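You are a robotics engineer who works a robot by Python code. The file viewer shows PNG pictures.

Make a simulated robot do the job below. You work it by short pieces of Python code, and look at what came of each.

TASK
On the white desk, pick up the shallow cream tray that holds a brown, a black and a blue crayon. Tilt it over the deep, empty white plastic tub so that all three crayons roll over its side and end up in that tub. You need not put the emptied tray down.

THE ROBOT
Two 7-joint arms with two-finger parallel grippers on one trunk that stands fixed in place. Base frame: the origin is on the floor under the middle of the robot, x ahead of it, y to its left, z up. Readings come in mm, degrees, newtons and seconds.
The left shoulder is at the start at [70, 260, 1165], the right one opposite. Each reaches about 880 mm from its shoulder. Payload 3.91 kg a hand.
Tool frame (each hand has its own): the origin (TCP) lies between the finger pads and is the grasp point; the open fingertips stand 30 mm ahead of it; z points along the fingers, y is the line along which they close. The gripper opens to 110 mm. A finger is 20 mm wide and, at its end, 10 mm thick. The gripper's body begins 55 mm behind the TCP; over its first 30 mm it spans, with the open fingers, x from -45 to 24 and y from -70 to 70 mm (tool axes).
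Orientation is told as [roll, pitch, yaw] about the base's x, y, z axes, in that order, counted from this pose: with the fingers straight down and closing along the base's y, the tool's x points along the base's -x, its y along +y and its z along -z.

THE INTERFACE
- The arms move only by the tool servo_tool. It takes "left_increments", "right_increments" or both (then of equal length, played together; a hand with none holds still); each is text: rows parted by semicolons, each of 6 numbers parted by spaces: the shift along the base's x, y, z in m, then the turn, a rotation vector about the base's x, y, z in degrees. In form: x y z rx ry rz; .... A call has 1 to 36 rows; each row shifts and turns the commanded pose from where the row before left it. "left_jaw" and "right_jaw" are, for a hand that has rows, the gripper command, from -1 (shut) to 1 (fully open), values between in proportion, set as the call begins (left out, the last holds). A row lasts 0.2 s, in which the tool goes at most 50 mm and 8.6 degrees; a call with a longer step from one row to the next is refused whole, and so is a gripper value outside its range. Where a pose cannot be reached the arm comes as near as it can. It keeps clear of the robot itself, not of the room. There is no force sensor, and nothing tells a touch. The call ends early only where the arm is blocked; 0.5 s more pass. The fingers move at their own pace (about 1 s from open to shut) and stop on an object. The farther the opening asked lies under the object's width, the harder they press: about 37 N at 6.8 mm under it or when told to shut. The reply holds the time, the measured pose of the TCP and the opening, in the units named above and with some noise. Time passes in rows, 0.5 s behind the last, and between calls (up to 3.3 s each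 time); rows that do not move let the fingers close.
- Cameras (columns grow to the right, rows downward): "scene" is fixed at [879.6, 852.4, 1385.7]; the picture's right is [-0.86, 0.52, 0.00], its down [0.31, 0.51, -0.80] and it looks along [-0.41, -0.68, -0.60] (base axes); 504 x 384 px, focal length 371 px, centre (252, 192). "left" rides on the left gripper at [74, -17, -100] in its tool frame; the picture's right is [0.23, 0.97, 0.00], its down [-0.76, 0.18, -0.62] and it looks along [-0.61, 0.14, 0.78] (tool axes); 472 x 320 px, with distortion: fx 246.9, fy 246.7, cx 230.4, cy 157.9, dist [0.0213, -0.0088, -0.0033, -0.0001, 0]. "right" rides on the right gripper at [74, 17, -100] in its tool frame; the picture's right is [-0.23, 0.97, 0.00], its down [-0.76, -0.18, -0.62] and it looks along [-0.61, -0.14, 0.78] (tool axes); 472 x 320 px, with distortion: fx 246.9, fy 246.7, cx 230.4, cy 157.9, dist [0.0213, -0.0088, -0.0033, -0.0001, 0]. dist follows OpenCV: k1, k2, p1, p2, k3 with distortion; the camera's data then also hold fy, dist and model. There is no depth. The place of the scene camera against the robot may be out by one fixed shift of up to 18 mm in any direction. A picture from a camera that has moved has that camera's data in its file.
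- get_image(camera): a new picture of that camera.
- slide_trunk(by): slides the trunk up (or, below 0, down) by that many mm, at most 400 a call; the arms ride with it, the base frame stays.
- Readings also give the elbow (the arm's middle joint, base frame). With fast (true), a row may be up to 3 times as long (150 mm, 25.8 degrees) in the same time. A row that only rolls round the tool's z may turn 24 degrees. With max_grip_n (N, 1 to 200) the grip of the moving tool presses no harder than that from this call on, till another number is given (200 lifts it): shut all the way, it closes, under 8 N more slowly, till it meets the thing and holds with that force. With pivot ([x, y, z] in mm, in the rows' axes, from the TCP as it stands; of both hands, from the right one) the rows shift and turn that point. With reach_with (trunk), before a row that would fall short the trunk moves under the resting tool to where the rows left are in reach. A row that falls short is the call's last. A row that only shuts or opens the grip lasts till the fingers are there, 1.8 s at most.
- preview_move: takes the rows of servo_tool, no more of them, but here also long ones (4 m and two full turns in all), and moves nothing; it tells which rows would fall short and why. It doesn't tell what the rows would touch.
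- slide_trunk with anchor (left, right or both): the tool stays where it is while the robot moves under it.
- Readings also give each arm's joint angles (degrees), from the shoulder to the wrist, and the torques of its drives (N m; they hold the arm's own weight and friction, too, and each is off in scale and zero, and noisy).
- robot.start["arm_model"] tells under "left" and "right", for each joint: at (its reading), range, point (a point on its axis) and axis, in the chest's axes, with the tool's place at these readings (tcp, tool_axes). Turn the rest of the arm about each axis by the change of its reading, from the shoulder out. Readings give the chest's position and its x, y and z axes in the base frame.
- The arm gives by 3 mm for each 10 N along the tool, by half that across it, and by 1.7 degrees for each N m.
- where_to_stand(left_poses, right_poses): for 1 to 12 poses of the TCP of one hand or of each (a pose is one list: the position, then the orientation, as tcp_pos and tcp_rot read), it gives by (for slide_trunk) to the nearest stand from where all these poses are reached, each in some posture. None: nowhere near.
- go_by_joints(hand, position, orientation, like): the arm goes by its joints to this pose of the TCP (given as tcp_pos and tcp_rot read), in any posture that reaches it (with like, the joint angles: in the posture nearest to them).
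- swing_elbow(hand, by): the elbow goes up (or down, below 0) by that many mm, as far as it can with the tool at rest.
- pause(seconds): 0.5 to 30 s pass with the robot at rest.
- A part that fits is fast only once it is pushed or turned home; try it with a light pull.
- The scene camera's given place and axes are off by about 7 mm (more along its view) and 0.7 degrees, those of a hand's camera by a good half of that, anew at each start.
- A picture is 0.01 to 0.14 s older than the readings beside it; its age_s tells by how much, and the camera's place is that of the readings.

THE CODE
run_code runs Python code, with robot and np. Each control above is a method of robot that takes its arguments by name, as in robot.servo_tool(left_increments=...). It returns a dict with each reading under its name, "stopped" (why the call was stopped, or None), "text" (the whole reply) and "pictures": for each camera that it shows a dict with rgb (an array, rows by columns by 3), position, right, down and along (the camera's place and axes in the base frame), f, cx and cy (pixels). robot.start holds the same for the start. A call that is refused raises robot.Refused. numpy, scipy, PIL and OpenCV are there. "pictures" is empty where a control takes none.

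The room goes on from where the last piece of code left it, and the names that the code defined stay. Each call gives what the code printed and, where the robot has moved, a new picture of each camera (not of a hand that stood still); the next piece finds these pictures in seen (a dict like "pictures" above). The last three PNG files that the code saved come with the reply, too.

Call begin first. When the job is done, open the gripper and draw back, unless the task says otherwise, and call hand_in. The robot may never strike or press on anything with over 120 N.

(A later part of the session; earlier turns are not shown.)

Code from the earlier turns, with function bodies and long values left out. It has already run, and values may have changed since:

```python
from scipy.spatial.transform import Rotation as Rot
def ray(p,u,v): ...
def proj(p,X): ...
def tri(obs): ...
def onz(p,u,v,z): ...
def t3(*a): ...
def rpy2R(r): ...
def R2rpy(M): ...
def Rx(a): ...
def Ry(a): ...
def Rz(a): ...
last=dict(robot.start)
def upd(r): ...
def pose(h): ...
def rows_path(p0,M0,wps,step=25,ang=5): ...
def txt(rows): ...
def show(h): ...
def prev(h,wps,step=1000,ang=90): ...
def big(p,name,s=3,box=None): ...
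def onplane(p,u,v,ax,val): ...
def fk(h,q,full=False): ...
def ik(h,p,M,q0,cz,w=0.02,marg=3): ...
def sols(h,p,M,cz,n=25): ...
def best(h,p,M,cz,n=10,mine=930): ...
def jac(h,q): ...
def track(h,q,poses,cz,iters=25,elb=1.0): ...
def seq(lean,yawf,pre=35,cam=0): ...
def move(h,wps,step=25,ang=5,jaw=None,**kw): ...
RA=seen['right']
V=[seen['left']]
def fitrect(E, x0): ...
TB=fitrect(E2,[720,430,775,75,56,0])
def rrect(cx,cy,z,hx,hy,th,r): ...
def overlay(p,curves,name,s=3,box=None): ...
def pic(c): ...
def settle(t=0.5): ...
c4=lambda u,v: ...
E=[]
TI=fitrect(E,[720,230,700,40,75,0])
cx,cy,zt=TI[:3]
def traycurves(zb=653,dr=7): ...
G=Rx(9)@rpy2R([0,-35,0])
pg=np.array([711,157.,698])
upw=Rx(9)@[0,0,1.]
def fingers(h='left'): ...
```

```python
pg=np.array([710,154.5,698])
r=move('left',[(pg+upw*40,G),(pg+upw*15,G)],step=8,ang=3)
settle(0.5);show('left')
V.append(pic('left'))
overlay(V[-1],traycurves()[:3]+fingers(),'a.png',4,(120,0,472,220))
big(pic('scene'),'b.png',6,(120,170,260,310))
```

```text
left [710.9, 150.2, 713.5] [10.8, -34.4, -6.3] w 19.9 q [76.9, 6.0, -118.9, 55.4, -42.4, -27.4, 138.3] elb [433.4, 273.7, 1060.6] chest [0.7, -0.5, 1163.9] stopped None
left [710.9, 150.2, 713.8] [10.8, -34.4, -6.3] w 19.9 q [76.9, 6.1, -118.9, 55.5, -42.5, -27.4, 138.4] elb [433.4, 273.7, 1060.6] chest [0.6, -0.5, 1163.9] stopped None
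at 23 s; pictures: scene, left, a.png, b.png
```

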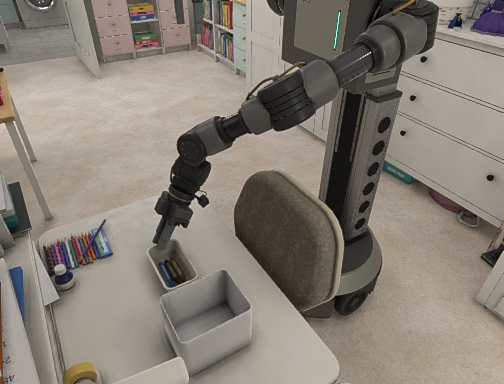

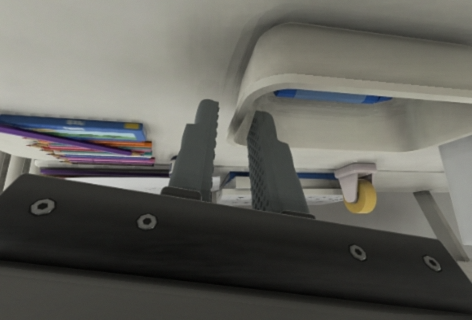

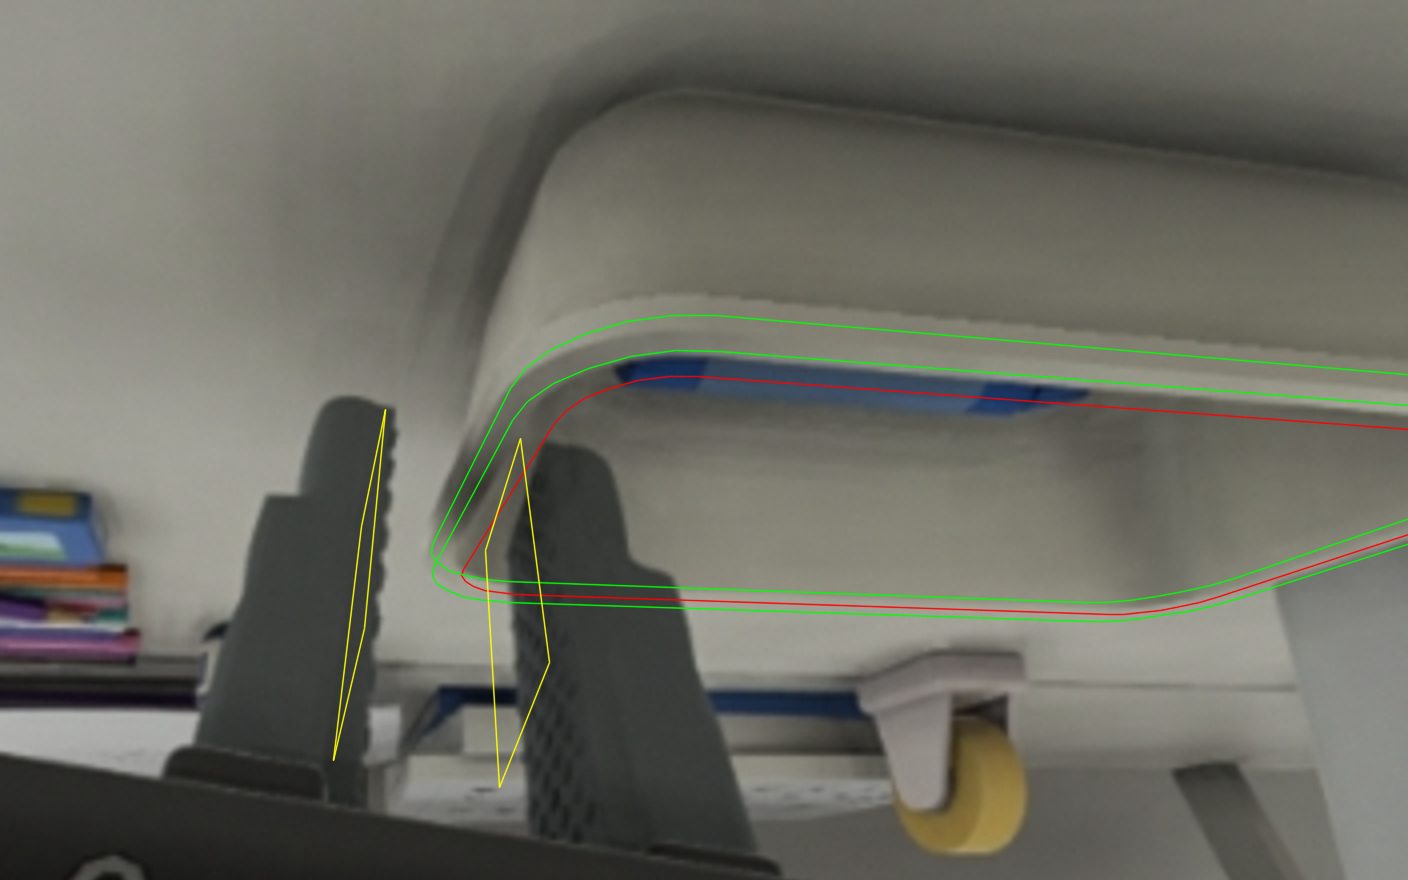

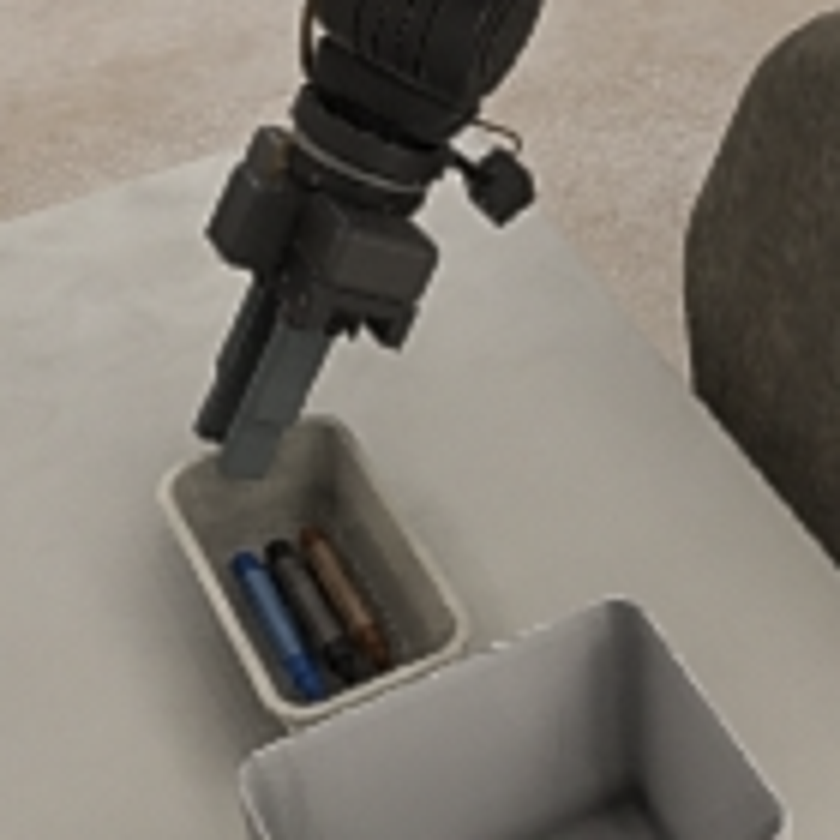

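```python
p,M=pose('left')
r=move('left',[(p-upw*17+[-0.5,1.5,0],M)],step=6,ang=3)
settle(0.5);show('left')
V.append(pic('left'))
big(V[-1],'a.png',4,(120,0,472,220))
```

```text
left [710.6, 154.9, 695.5] [11.1, -34.9, -6.4] w 19.9 q [74.9, 5.3, -121.0, 52.6, -39.4, -26.9, 137.6] elb [430.1, 268.5, 1051.3] chest [0.5, -0.2, 1165.3] stopped None
left [710.2, 155.4, 695.9] [10.9, -34.7, -6.3] w 19.9 q [75.0, 5.5, -120.9, 52.8, -39.5, -26.6, 137.6] elb [433.0, 270.7, 1052.8] chest [0.5, -0.3, 1165.3] stopped None
at 24 s; pictures: scene, left, a.png
```

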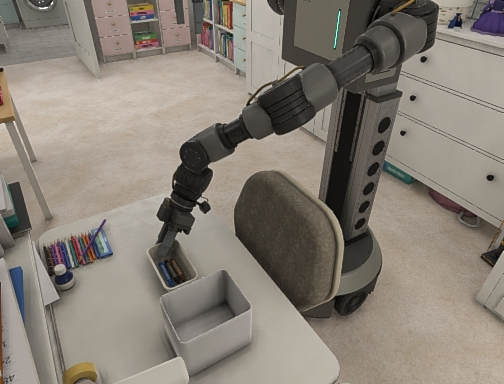

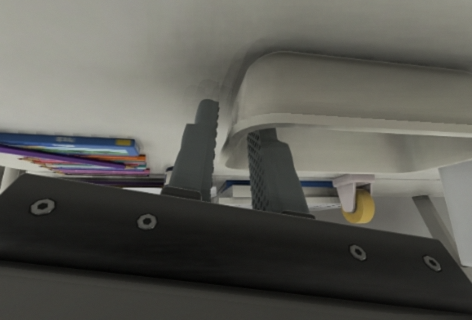

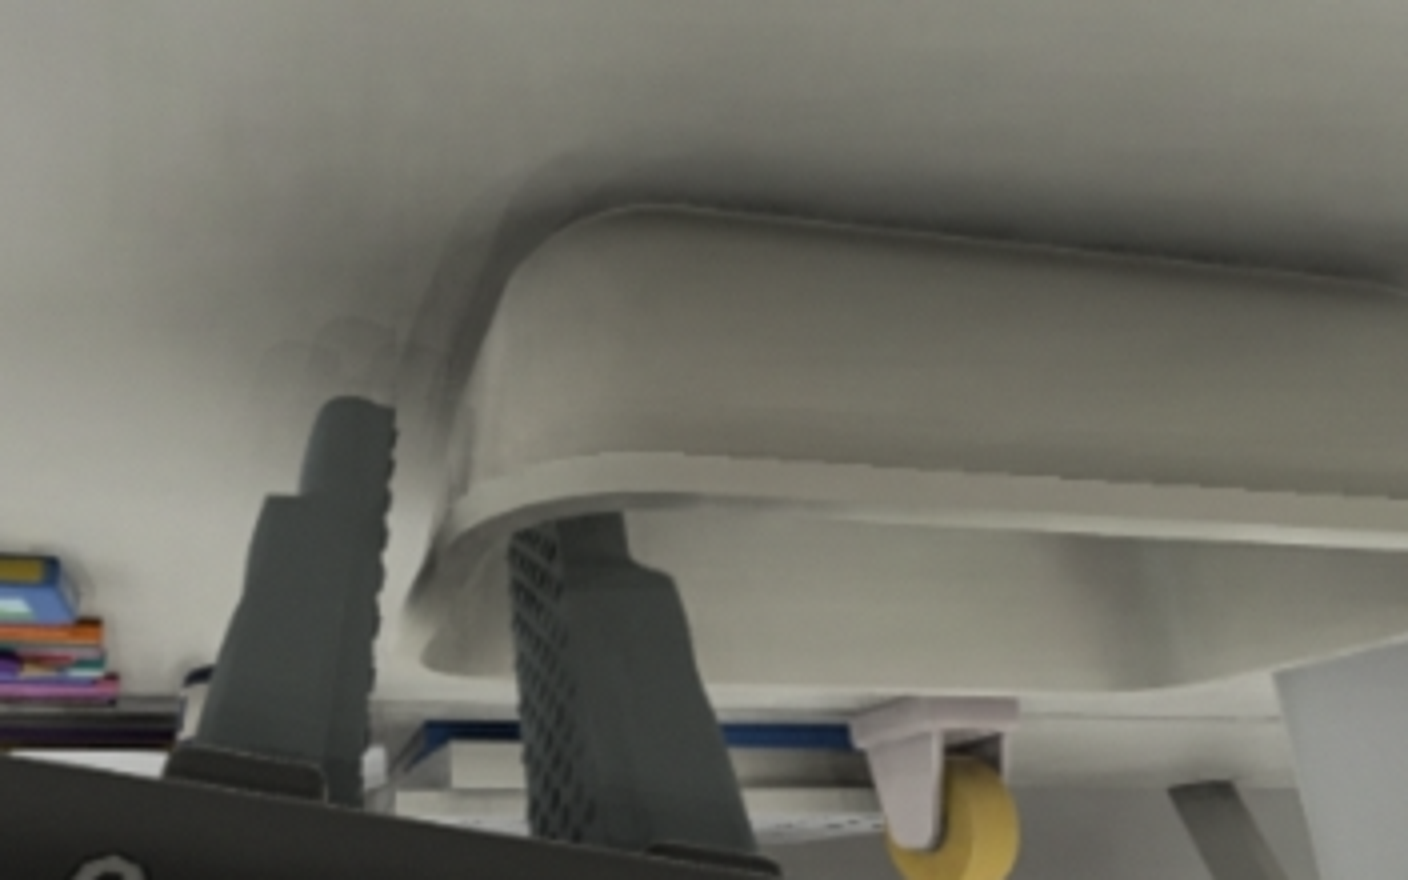

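```python
pG,MG=pose('left')
Tc=np.array([717.5,231,696.])
def set_grasp():
    global relp,relM
    relp=pG-Tc;relM=MG.copy()
set_grasp()
LIP=np.array([40,0,0.])
def tool_for(lip,yaw,th,pitch=0):
    T=Rz(yaw)@Rx(pitch)@Ry(th);c=np.array(lip,float)-T@LIP
    return c+T@relp,T@relM
YAW=-130
dv=Rz(YAW)@[1,0,0];tubc=np.array([717,433.,771])
lipf=tubc-dv*12
path=[(pG+[0,0,60],MG),tool_for([735,235,860],0,0),tool_for([735,290,870],-40,10),tool_for([725,370,860],-90,30),tool_for(lipf+[0,0,65],YAW,45),tool_for(lipf+[0,0,38],YAW,62),tool_for(lipf+[0,0,20],YAW,82),tool_for(lipf+[0,0,18],YAW,110)]
for p,M in path:print(p.round(),R2rpy(M).round())
prev('left',path,step=50,ang=12)
r=upd(robot.servo_tool(left_increments='0 0 0 0 0 0',left_jaw=-1,max_grip_n=30))
settle(0.8);show('left')
big(pic('left'),'a.png',4,(120,0,472,220))
```

```text
[710. 155. 756.] [ 11. -35.  -6.]
[688. 159. 860.] [ 11. -35.  -6.]
[651. 262. 878.] [ 10. -25. -46.]
[649. 411. 884.] [  8.  -5. -95.]
[688. 516. 869.] [   6.   10. -135.]
[681. 508. 851.] [   5.   27. -136.]
[671. 496. 838.] [   2.   47. -138.]
[656. 478. 833.] [ -11.   74. -149.]
every row is in reach
left [710.1, 155.8, 698.2] [11.4, -34.7, -6.4] w 2.0 q [75.0, 5.3, -120.8, 52.6, -39.8, -26.8, 137.5] elb [430.3, 267.3, 1053.5] chest [0.3, -0.5, 1165.3] stopped None
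at 26 s; pictures: scene, left, a.png
```

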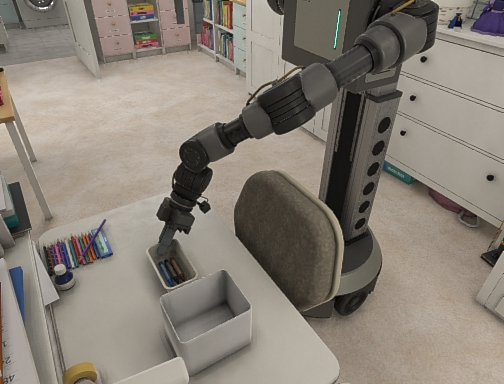

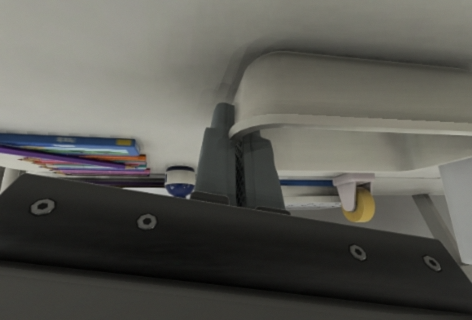

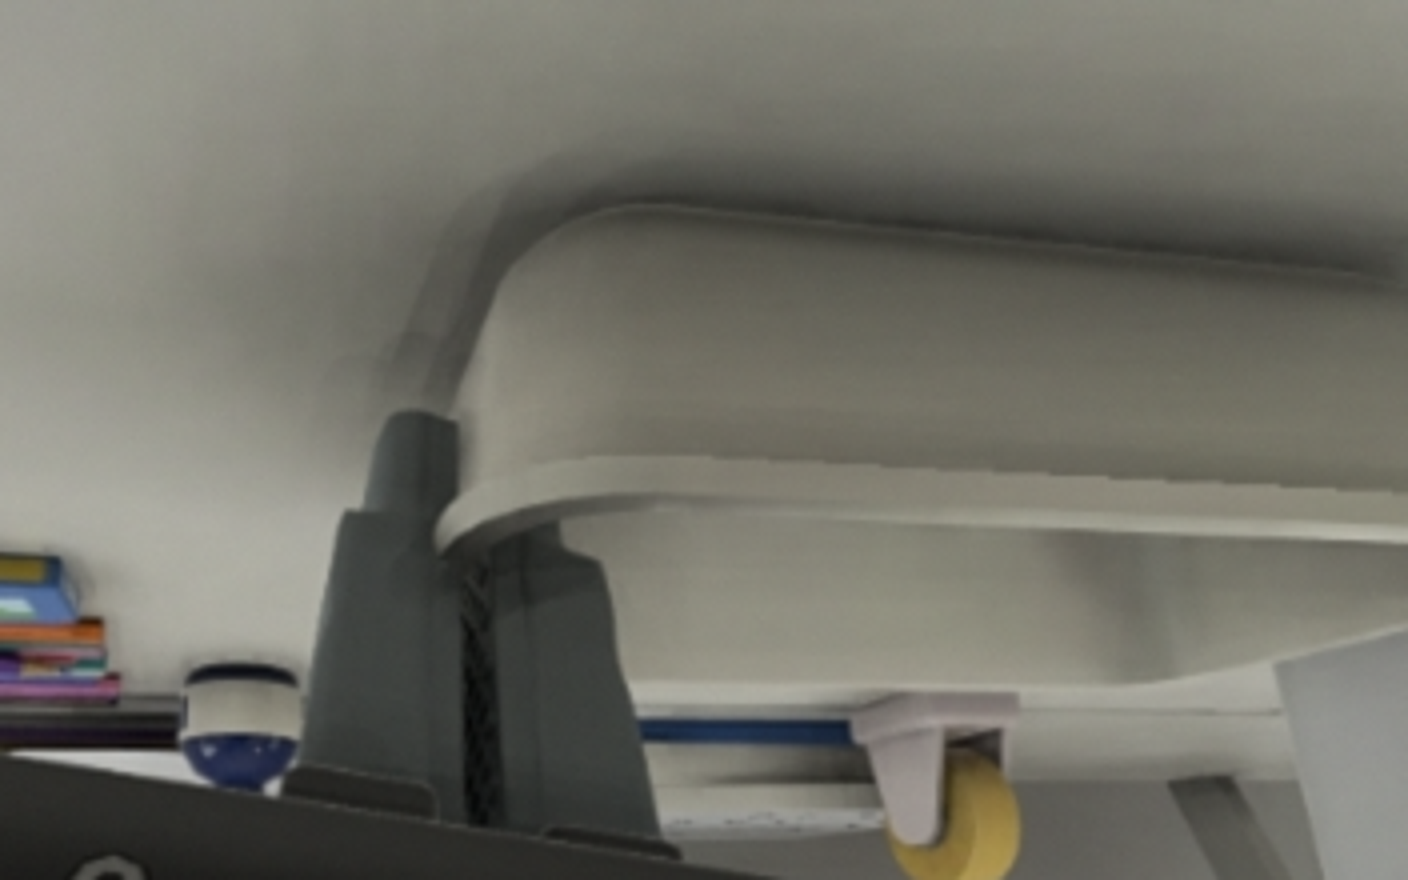

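```python
Vg=pic('left')
p,M=pose('left')
r=move('left',[(p+[0,0,6],M),(p+[0,0,35],M)],step=6,ang=3)
settle(0.8);show('left')
Vl=pic('left');big(Vl,'a.png',4,(120,0,472,220))
big(pic('scene'),'b.png',6,(120,170,260,310))
```

```text
left [710.5, 153.6, 732.2] [10.8, -34.7, -6.2] w 2.0 q [78.6, 7.7, -117.9, 58.9, -44.2, -28.6, 139.3] elb [434.7, 284.8, 1080.5] chest [0.5, -0.3, 1165.3] stopped None
left [710.7, 153.7, 732.1] [10.8, -34.7, -6.2] w 2.0 q [78.6, 7.7, -117.9, 58.9, -44.2, -28.5, 139.3] elb [434.7, 284.8, 1080.5] chest [0.5, -0.4, 1165.3] stopped None
at 29 s; pictures: scene, left, a.png, b.png
```

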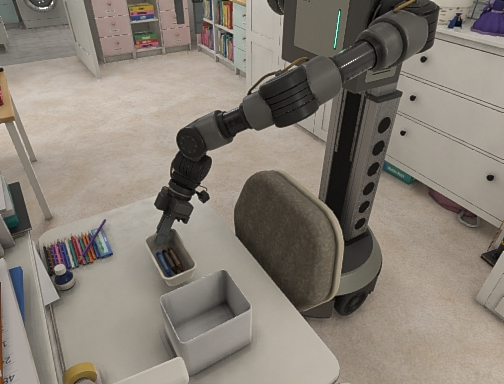

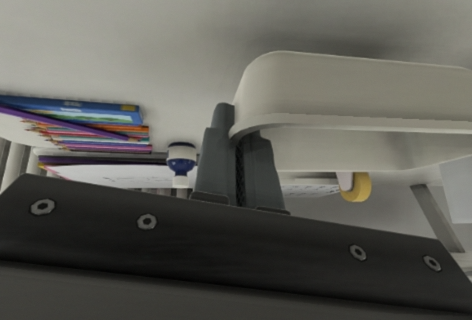

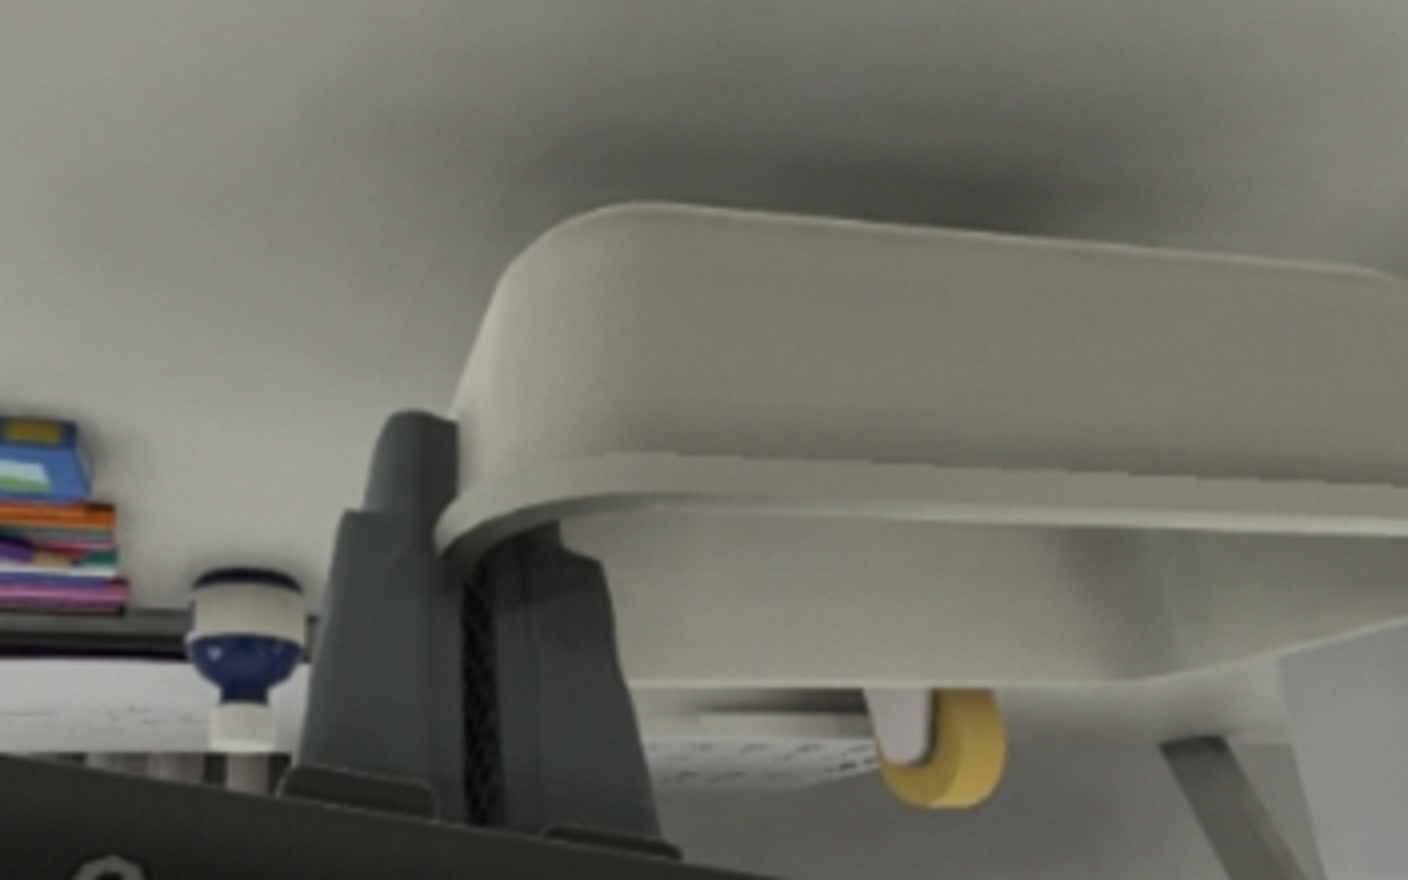

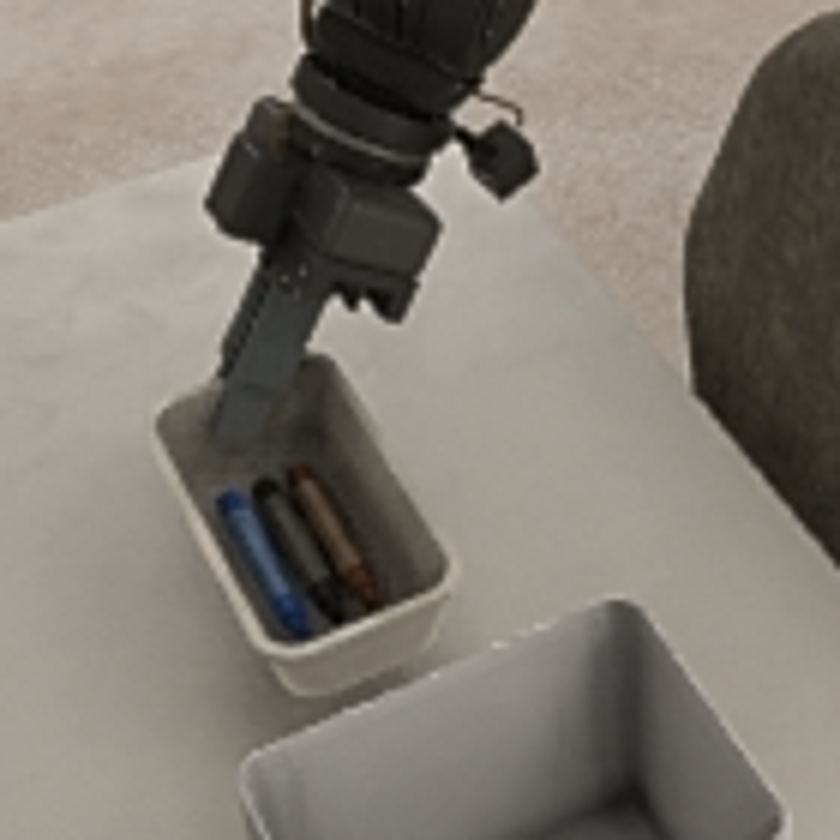

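```python
relM=Rx(1.3)@MG;relp=np.array([-7.3,-75.5,0.])
path=[tool_for([740,232,850],0,0),tool_for([735,290,870],-40,8),tool_for([725,370,865],-90,26),tool_for(lipf+[0,0,72],YAW,42)]
prev('left',path,step=30,ang=8)
r=move('left',path,step=12,ang=3)
settle(0.8);show('left')
def trayT():
    p,M=pose('left');T=M@relM.T;return p-T@relp,T
def held():
    c,T=trayT()
    return [(rrect(0,0,0,37.5,73.5,0,12)@T.T+c,(255,0,0)),(rrect(0,0,-44,30,66,0,10)@T.T+c,(0,0,255))]
tubcurve=[(rrect(*TB,10),(0,255,0))]
Vc=pic('left');overlay(Vc,held()+tubcurve,'a.png')
big(pic('scene'),'b.png',5,(100,160,300,380))
c,T=trayT();print(c,c+T@LIP,Rot.from_matrix(T).as_euler('yxz',degrees=True))
```

```text
every row is in reach
left [689.1, 519.1, 874.2] [7.8, 7.4, -135.9] w 2.0 q [95.2, 31.1, -132.9, 34.1, -56.0, 33.5, -31.1] elb [406.3, 438.6, 1172.8] chest [0.6, 0.4, 1164.1] stopped None
left [689.0, 519.4, 873.7] [7.8, 7.4, -135.9] w 2.0 q [95.2, 31.1, -132.9, 34.1, -55.9, 33.4, -31.1] elb [406.3, 438.6, 1172.8] chest [0.7, 0.2, 1164.1] stopped None
[743.41092017 466.75599995 869.05230982] [724.44358117 443.976495   842.19464415] [  42.17872254    0.1926309  -129.95696957]
at 42 s; pictures: scene, left, a.png, b.png
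```

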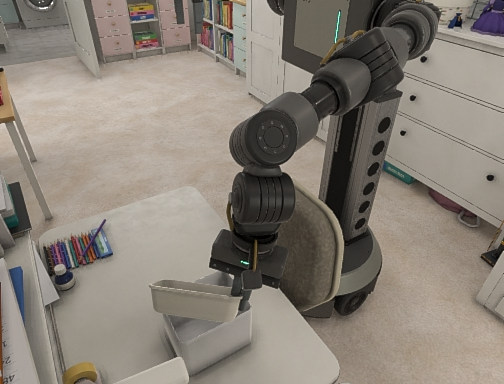

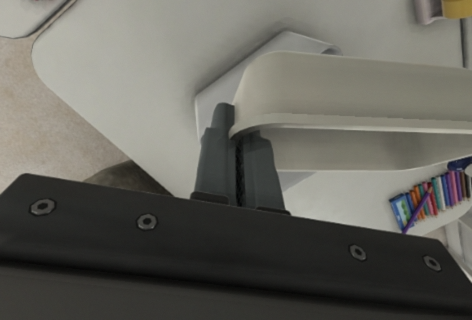

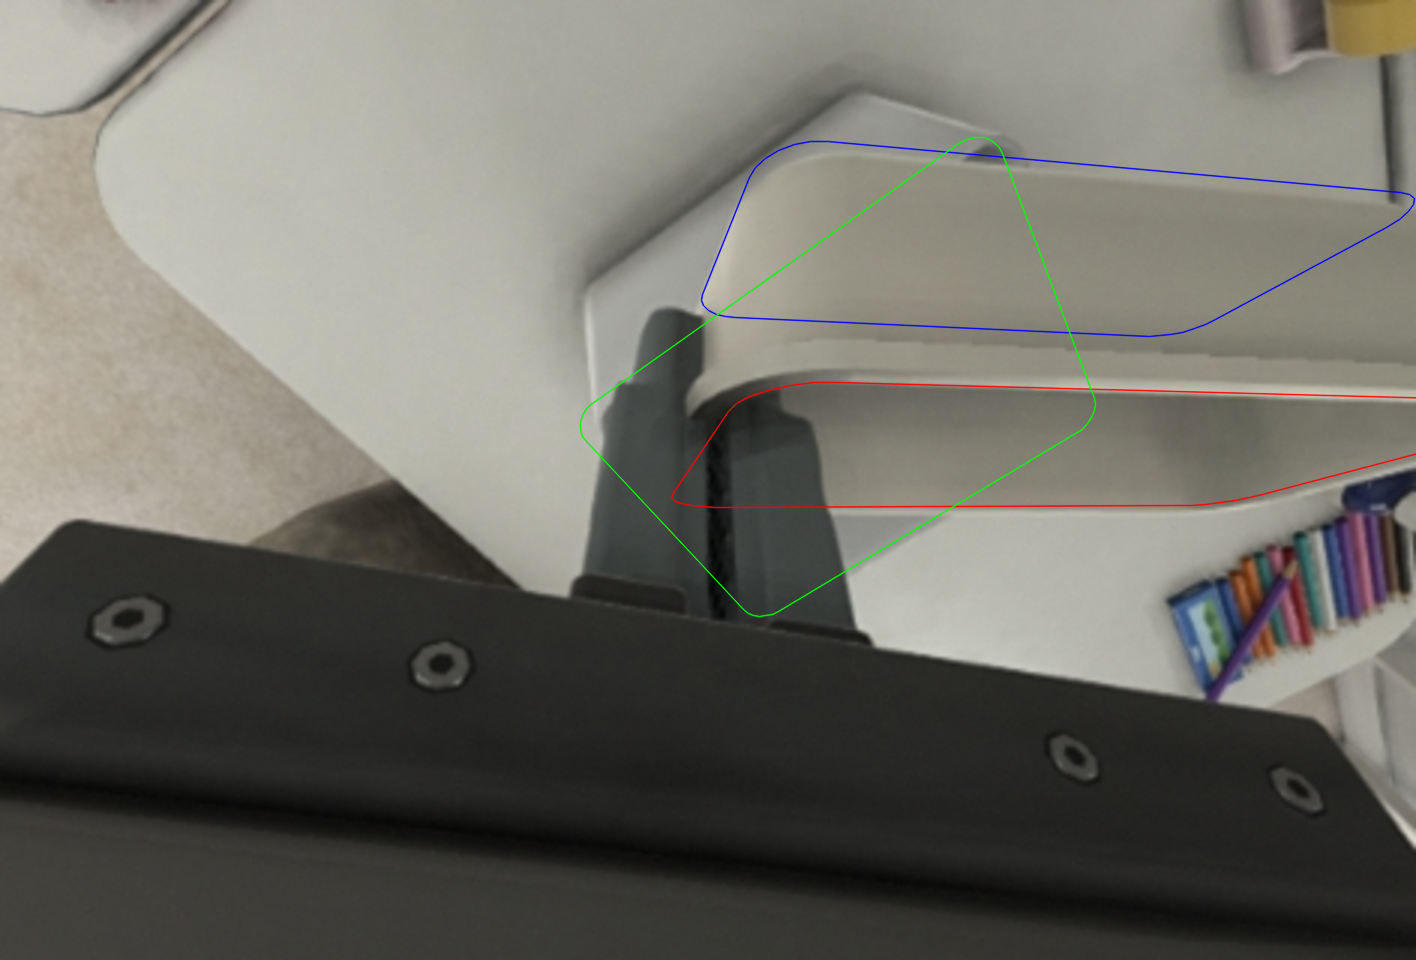

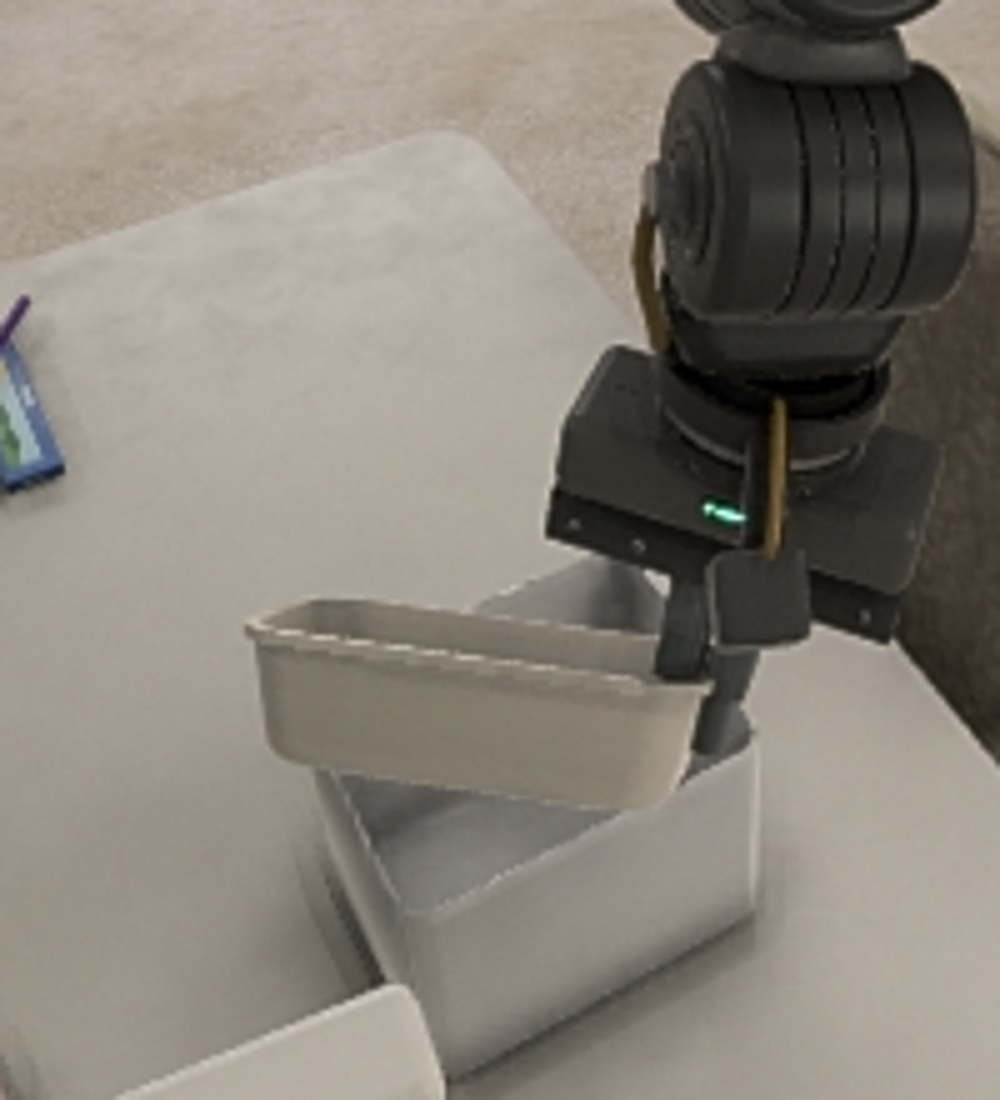

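```python
cands=[([600,20,1000],[50,0,0]),([600,20,1020],[45,0,15]),([580,20,1040],[55,10,0]),([560,0,1080],[50,0,0])]
for pp,rr in cands:
    M=rpy2R(rr);camp=np.array(pp)+M@[74,17,-100]
    pc=dict(RA);pc.update(position=camp,right=M@[-0.23,0.97,0],down=M@[-0.76,-0.18,-0.62],along=M@[-0.61,-0.14,0.78])
    print(pp,rr,camp.round(),proj(pc,np.array([[724,443,800.]])).round());prev('right',[(pp,M)],step=40,ang=8)
```

```text
[600, 20, 1000] [50, 0, 0] [ 526.  -46. 1077.] [[297.  60.]]
every row is in reach
[600, 20, 1020] [45, 0, 15] [ 544.  -56. 1103.] [[299. 111.]]
every row is in reach
[580, 20, 1040] [55, 10, 0] [ 520.  -52. 1123.] [[276.  89.]]
every row is in reach
[560, 0, 1080] [50, 0, 0] [ 486.  -66. 1157.] [[273.  73.]]
every row is in reach
at 42 s; pictures: scene
```

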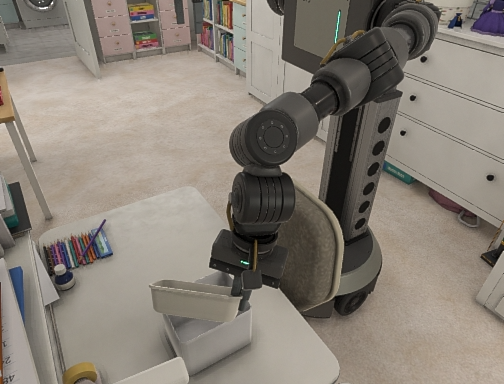

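```python
wp=[([650,90,1010],rpy2R([52,0,5]))]
rr=prev('right',wp,step=40,ang=8)
if 'every row' not in rr['text']: wp=[([600,20,1000],rpy2R([50,0,0]))]
r=move('right',wp,step=25,ang=5)
settle(0.5)
lipf=tubc+[2,-1,0]-dv*12
r=move('left',[tool_for(lipf+[0,0,42],YAW,62)],step=8,ang=2.5)
settle(0.6);show('left')
Rv=pic('right');overlay(Rv,held()[:1]+tubcurve,'a.png',6,(200,10,400,170))
big(pic('scene'),'b.png',5,(100,160,300,380))
c,T=trayT();print(c,c+T@LIP,Rot.from_matrix(T).as_euler('yxz',degrees=True))
```

```text
every row is in reach
right [647.2, 93.3, 1010.1] [52.1, -0.2, 5.1] w 110.2 q [103.3, 2.4, -127.6, 60.7, 1.0, 43.2, -173.6] elb [442.1, -252.0, 1234.7] chest [-0.5, 0.6, 1164.8] stopped None
left [685.1, 507.4, 856.1] [5.5, 26.5, -136.5] w 2.0 q [97.2, 41.8, -123.5, 66.1, -51.3, -7.1, -20.4] elb [369.3, 491.8, 1181.0] chest [0.3, 0.5, 1161.9] stopped None
left [685.1, 507.5, 856.0] [5.5, 26.5, -136.5] w 2.0 q [97.2, 41.8, -123.5, 66.1, -51.3, -7.0, -20.4] elb [369.3, 491.8, 1181.0] chest [0.3, 0.5, 1161.8] stopped None
[740.76609113 456.36260192 849.69184527] [728.51544878 441.64928646 814.57147924] [ 6.14032278e+01  7.68841812e-02 -1.29922572e+02]
at 48 s; pictures: scene, right, left, a.png, b.png
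```

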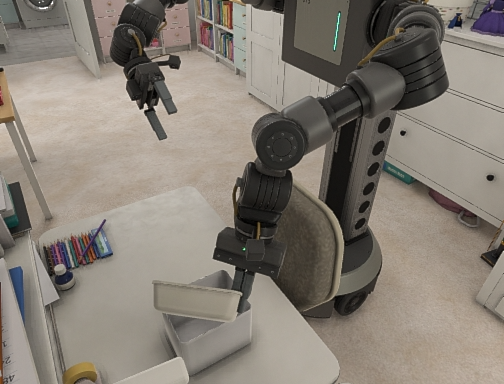

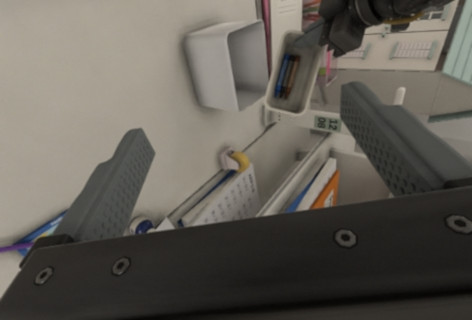

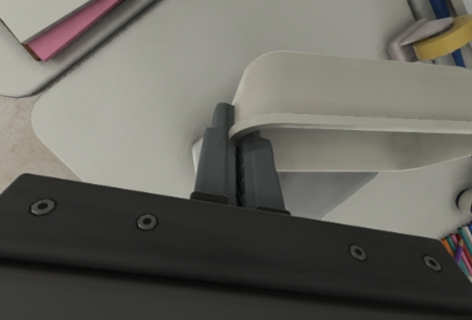

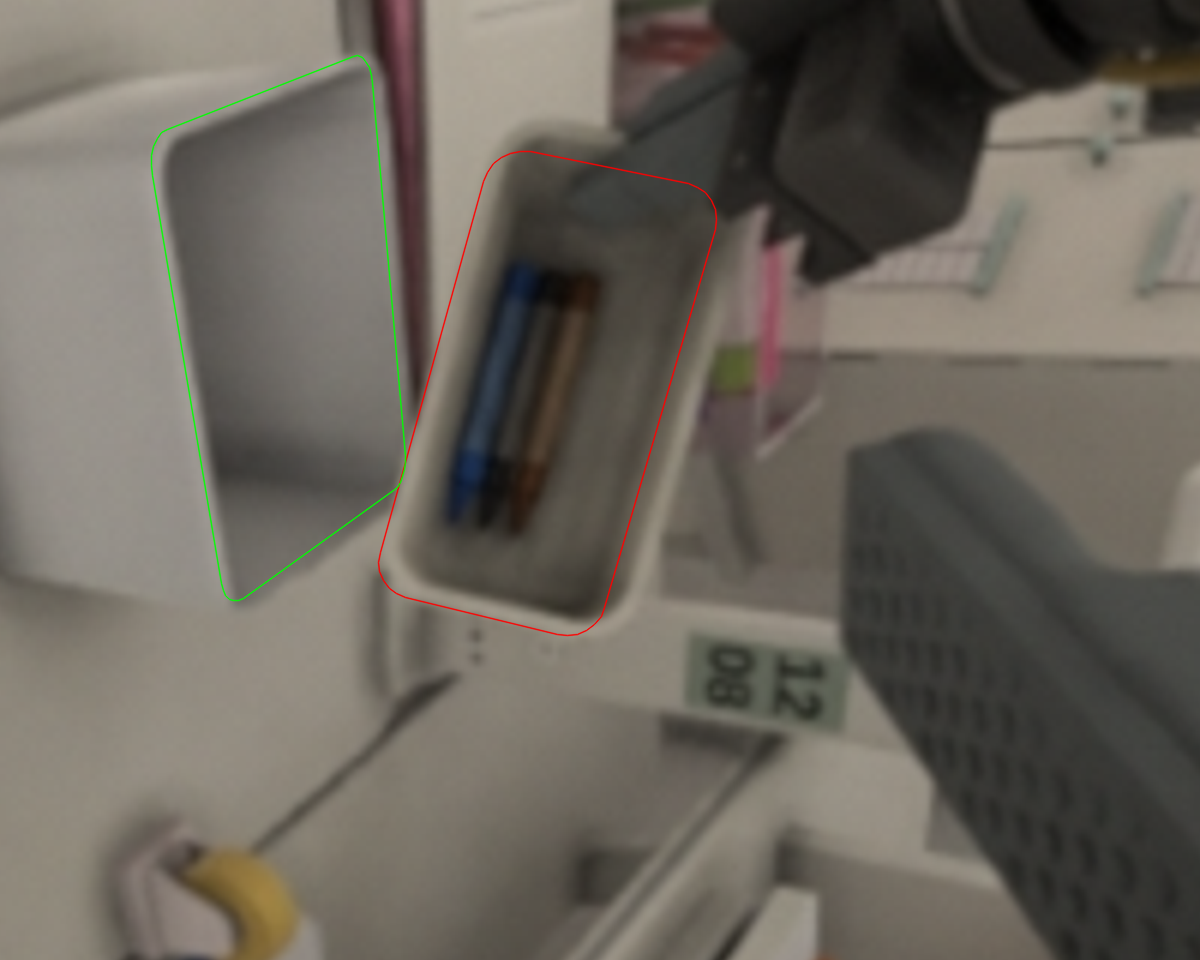

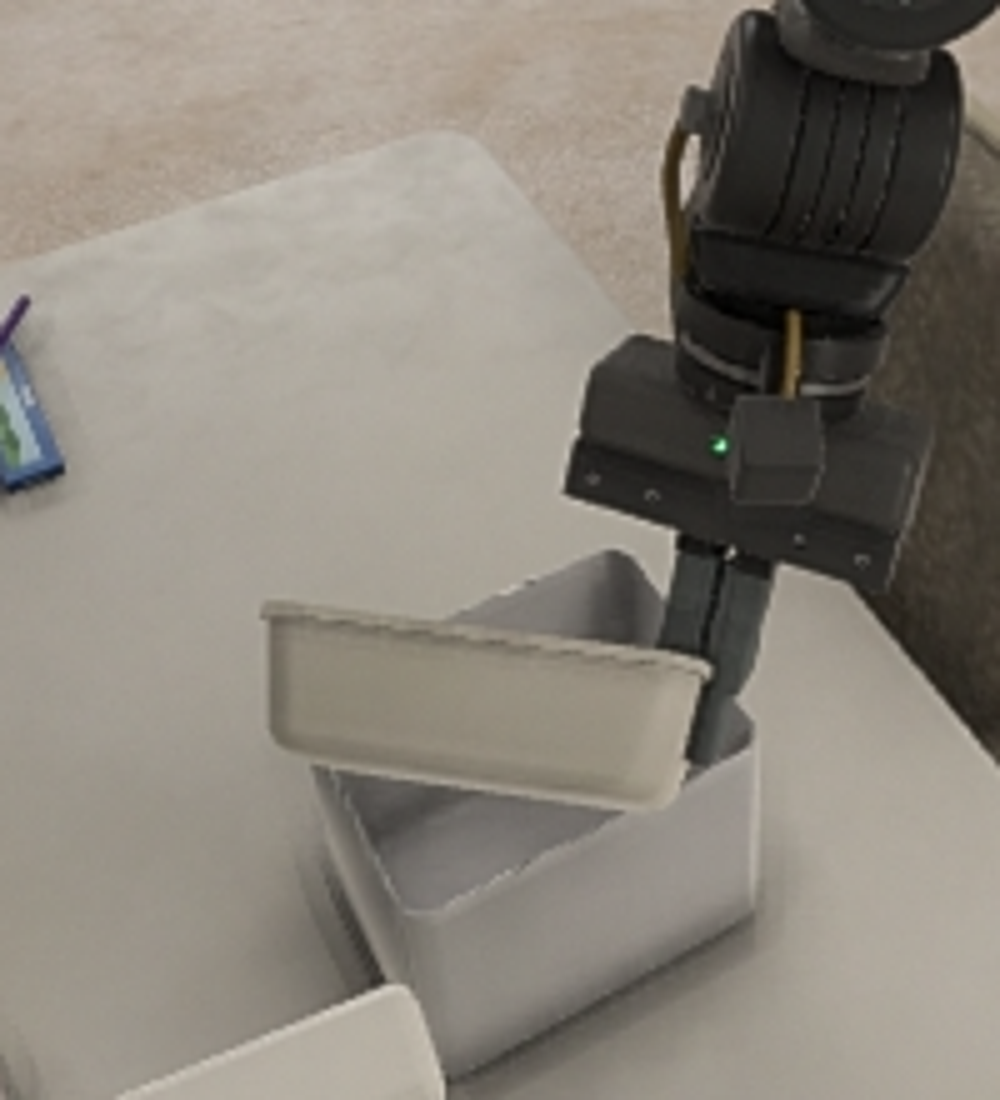

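```python
lipf=tubc+[2,-1,0]-dv*23
def pourpose(th,extra=0):
    t=np.radians(th);return tool_for(lipf+[0,0,15+extra+max(0,44*np.cos(t)-10*np.sin(t))],YAW,th)
prev('left',[pourpose(t) for t in (62,70,78,90,100,110)],step=20,ang=4)
r=move('left',[pourpose(61.5)],step=4,ang=1)
settle(0.5)
c,T=trayT();print(c+T@LIP,lipf)
r=move('left',[pourpose(70),pourpose(78)],step=4,ang=1)
settle(0.8);show('left')
Rv=pic('right');big(Rv,'a.png',6,(170,0,370,160))
big(pic('scene'),'b.png',5,(100,160,300,380))
c,T=trayT();print(c,c+T@LIP,Rot.from_matrix(T).as_euler('yxz',degrees=True))
```

```text
every row is in reach
left [687.9, 513.8, 838.5] [5.0, 26.9, -136.7] w 2.0 q [94.7, 41.0, -123.7, 62.9, -49.0, -6.7, -21.8] elb [373.5, 489.1, 1170.4] chest [0.4, 0.5, 1161.9] stopped None
[731.38558156 448.56740369 796.79042567] [733.78411502 449.61902219 771.        ]
left [683.1, 506.0, 832.8] [3.0, 42.9, -138.0] w 2.0 q [92.5, 43.5, -122.6, 75.9, -45.6, -31.8, -18.2] elb [365.2, 501.8, 1157.0] chest [0.2, -0.4, 1159.7] stopped None
left [682.8, 506.0, 832.9] [3.0, 42.9, -138.0] w 2.0 q [92.5, 43.5, -122.6, 75.9, -45.6, -31.7, -18.2] elb [365.2, 501.8, 1157.0] chest [-0.0, -0.6, 1159.7] stopped None
[739.65537763 456.27982725 825.9063989 ] [734.33488321 449.82489861 786.79084911] [ 7.79293668e+01  1.10028256e-01 -1.30011664e+02]
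at 54 s; pictures: scene, left, a.png, b.png
```

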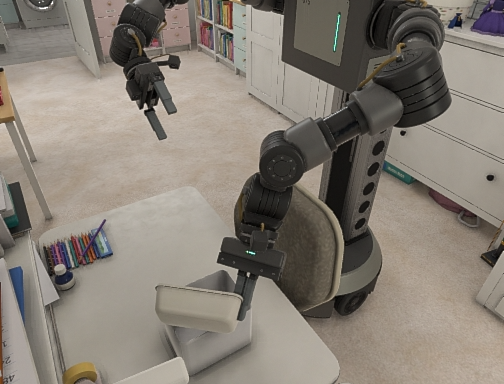

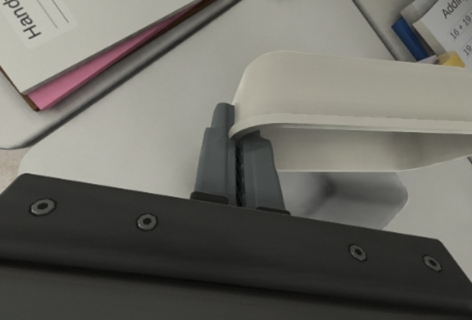

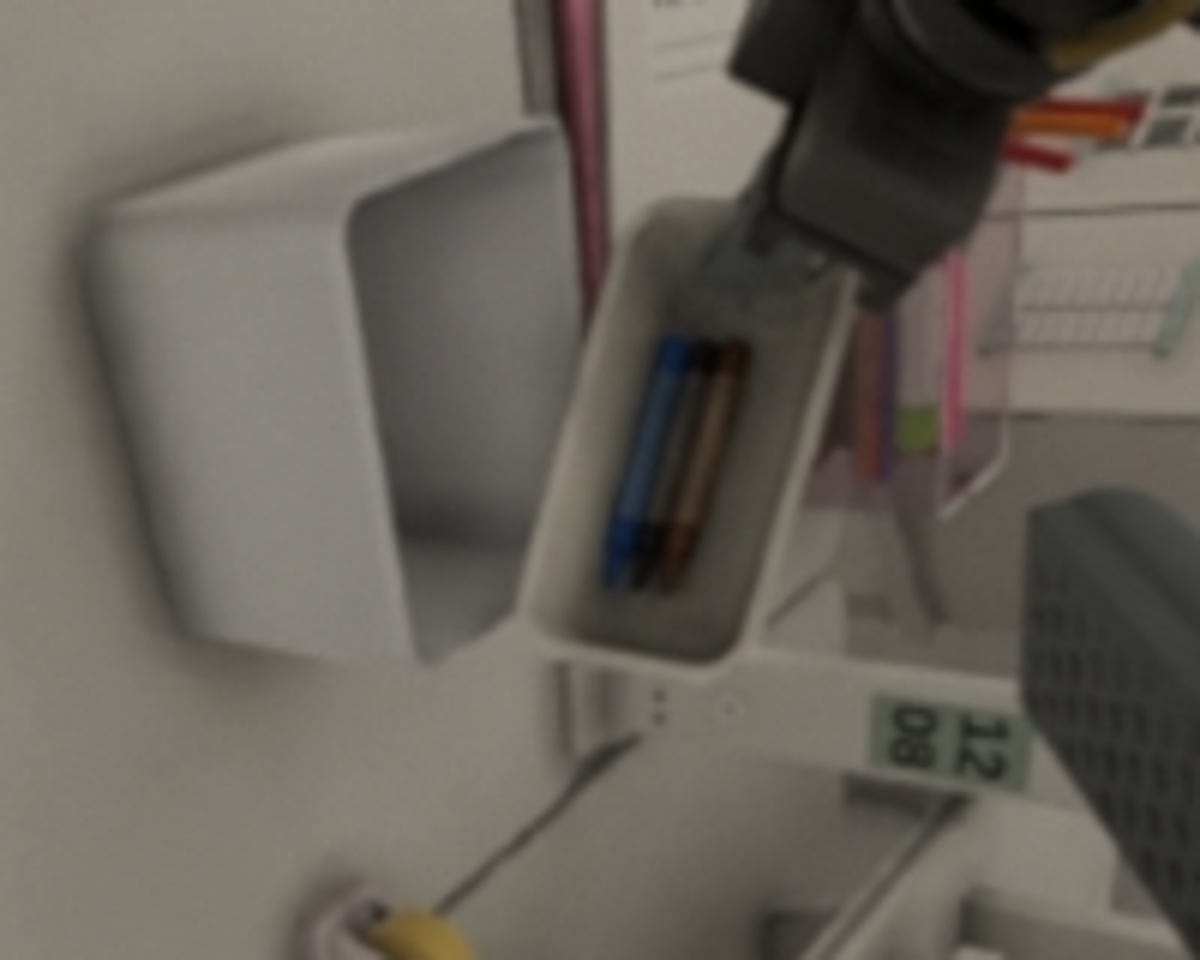

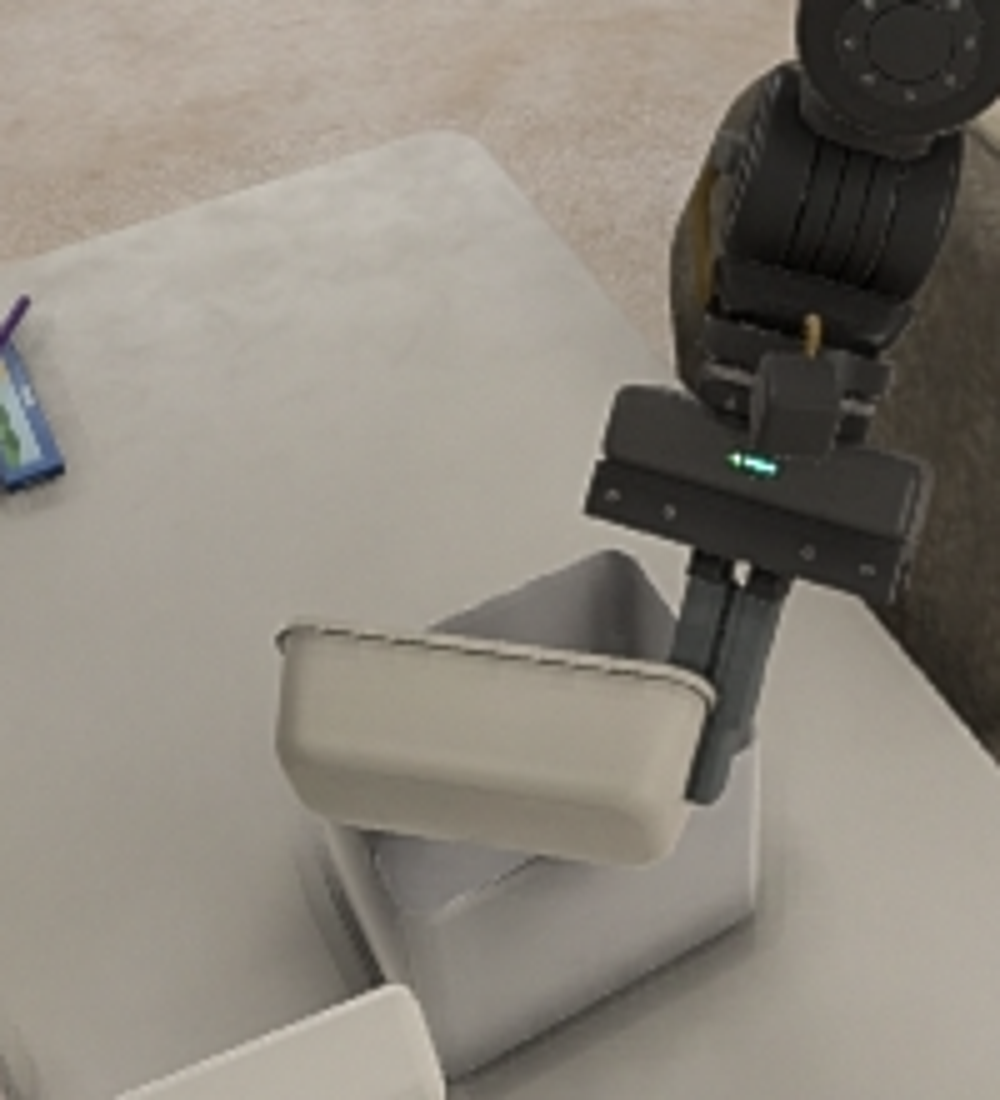

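```python
r=move('left',[pourpose(84),pourpose(90),pourpose(96)],step=4,ang=0.8)
settle(1.5);show('left')
Rv=pic('right');big(Rv,'a.png',6,(170,0,370,160))
big(pic('scene'),'b.png',5,(100,160,300,380))
c,T=trayT();print(c,c+T@LIP,Rot.from_matrix(T).as_euler('yxz',degrees=True))
```

```text
left [672.1, 493.0, 833.3] [-2.3, 60.6, -142.4] w 2.0 q [88.7, 42.3, -123.7, 83.8, -44.0, -57.4, -14.5] elb [365.2, 494.6, 1131.4] chest [1.1, 0.4, 1155.6] stopped None
left [671.9, 493.3, 833.3] [-2.3, 60.6, -142.4] w 2.0 q [88.8, 42.3, -123.7, 83.8, -44.0, -57.3, -14.6] elb [365.2, 494.6, 1131.4] chest [1.0, 0.5, 1155.6] stopped None
[730.04041686 445.13551904 825.99146388] [732.68309566 448.30031406 786.20452732] [ 9.59162573e+01 -3.59864540e-02 -1.30209947e+02]
at 61 s; pictures: scene, left, a.png, b.png
```

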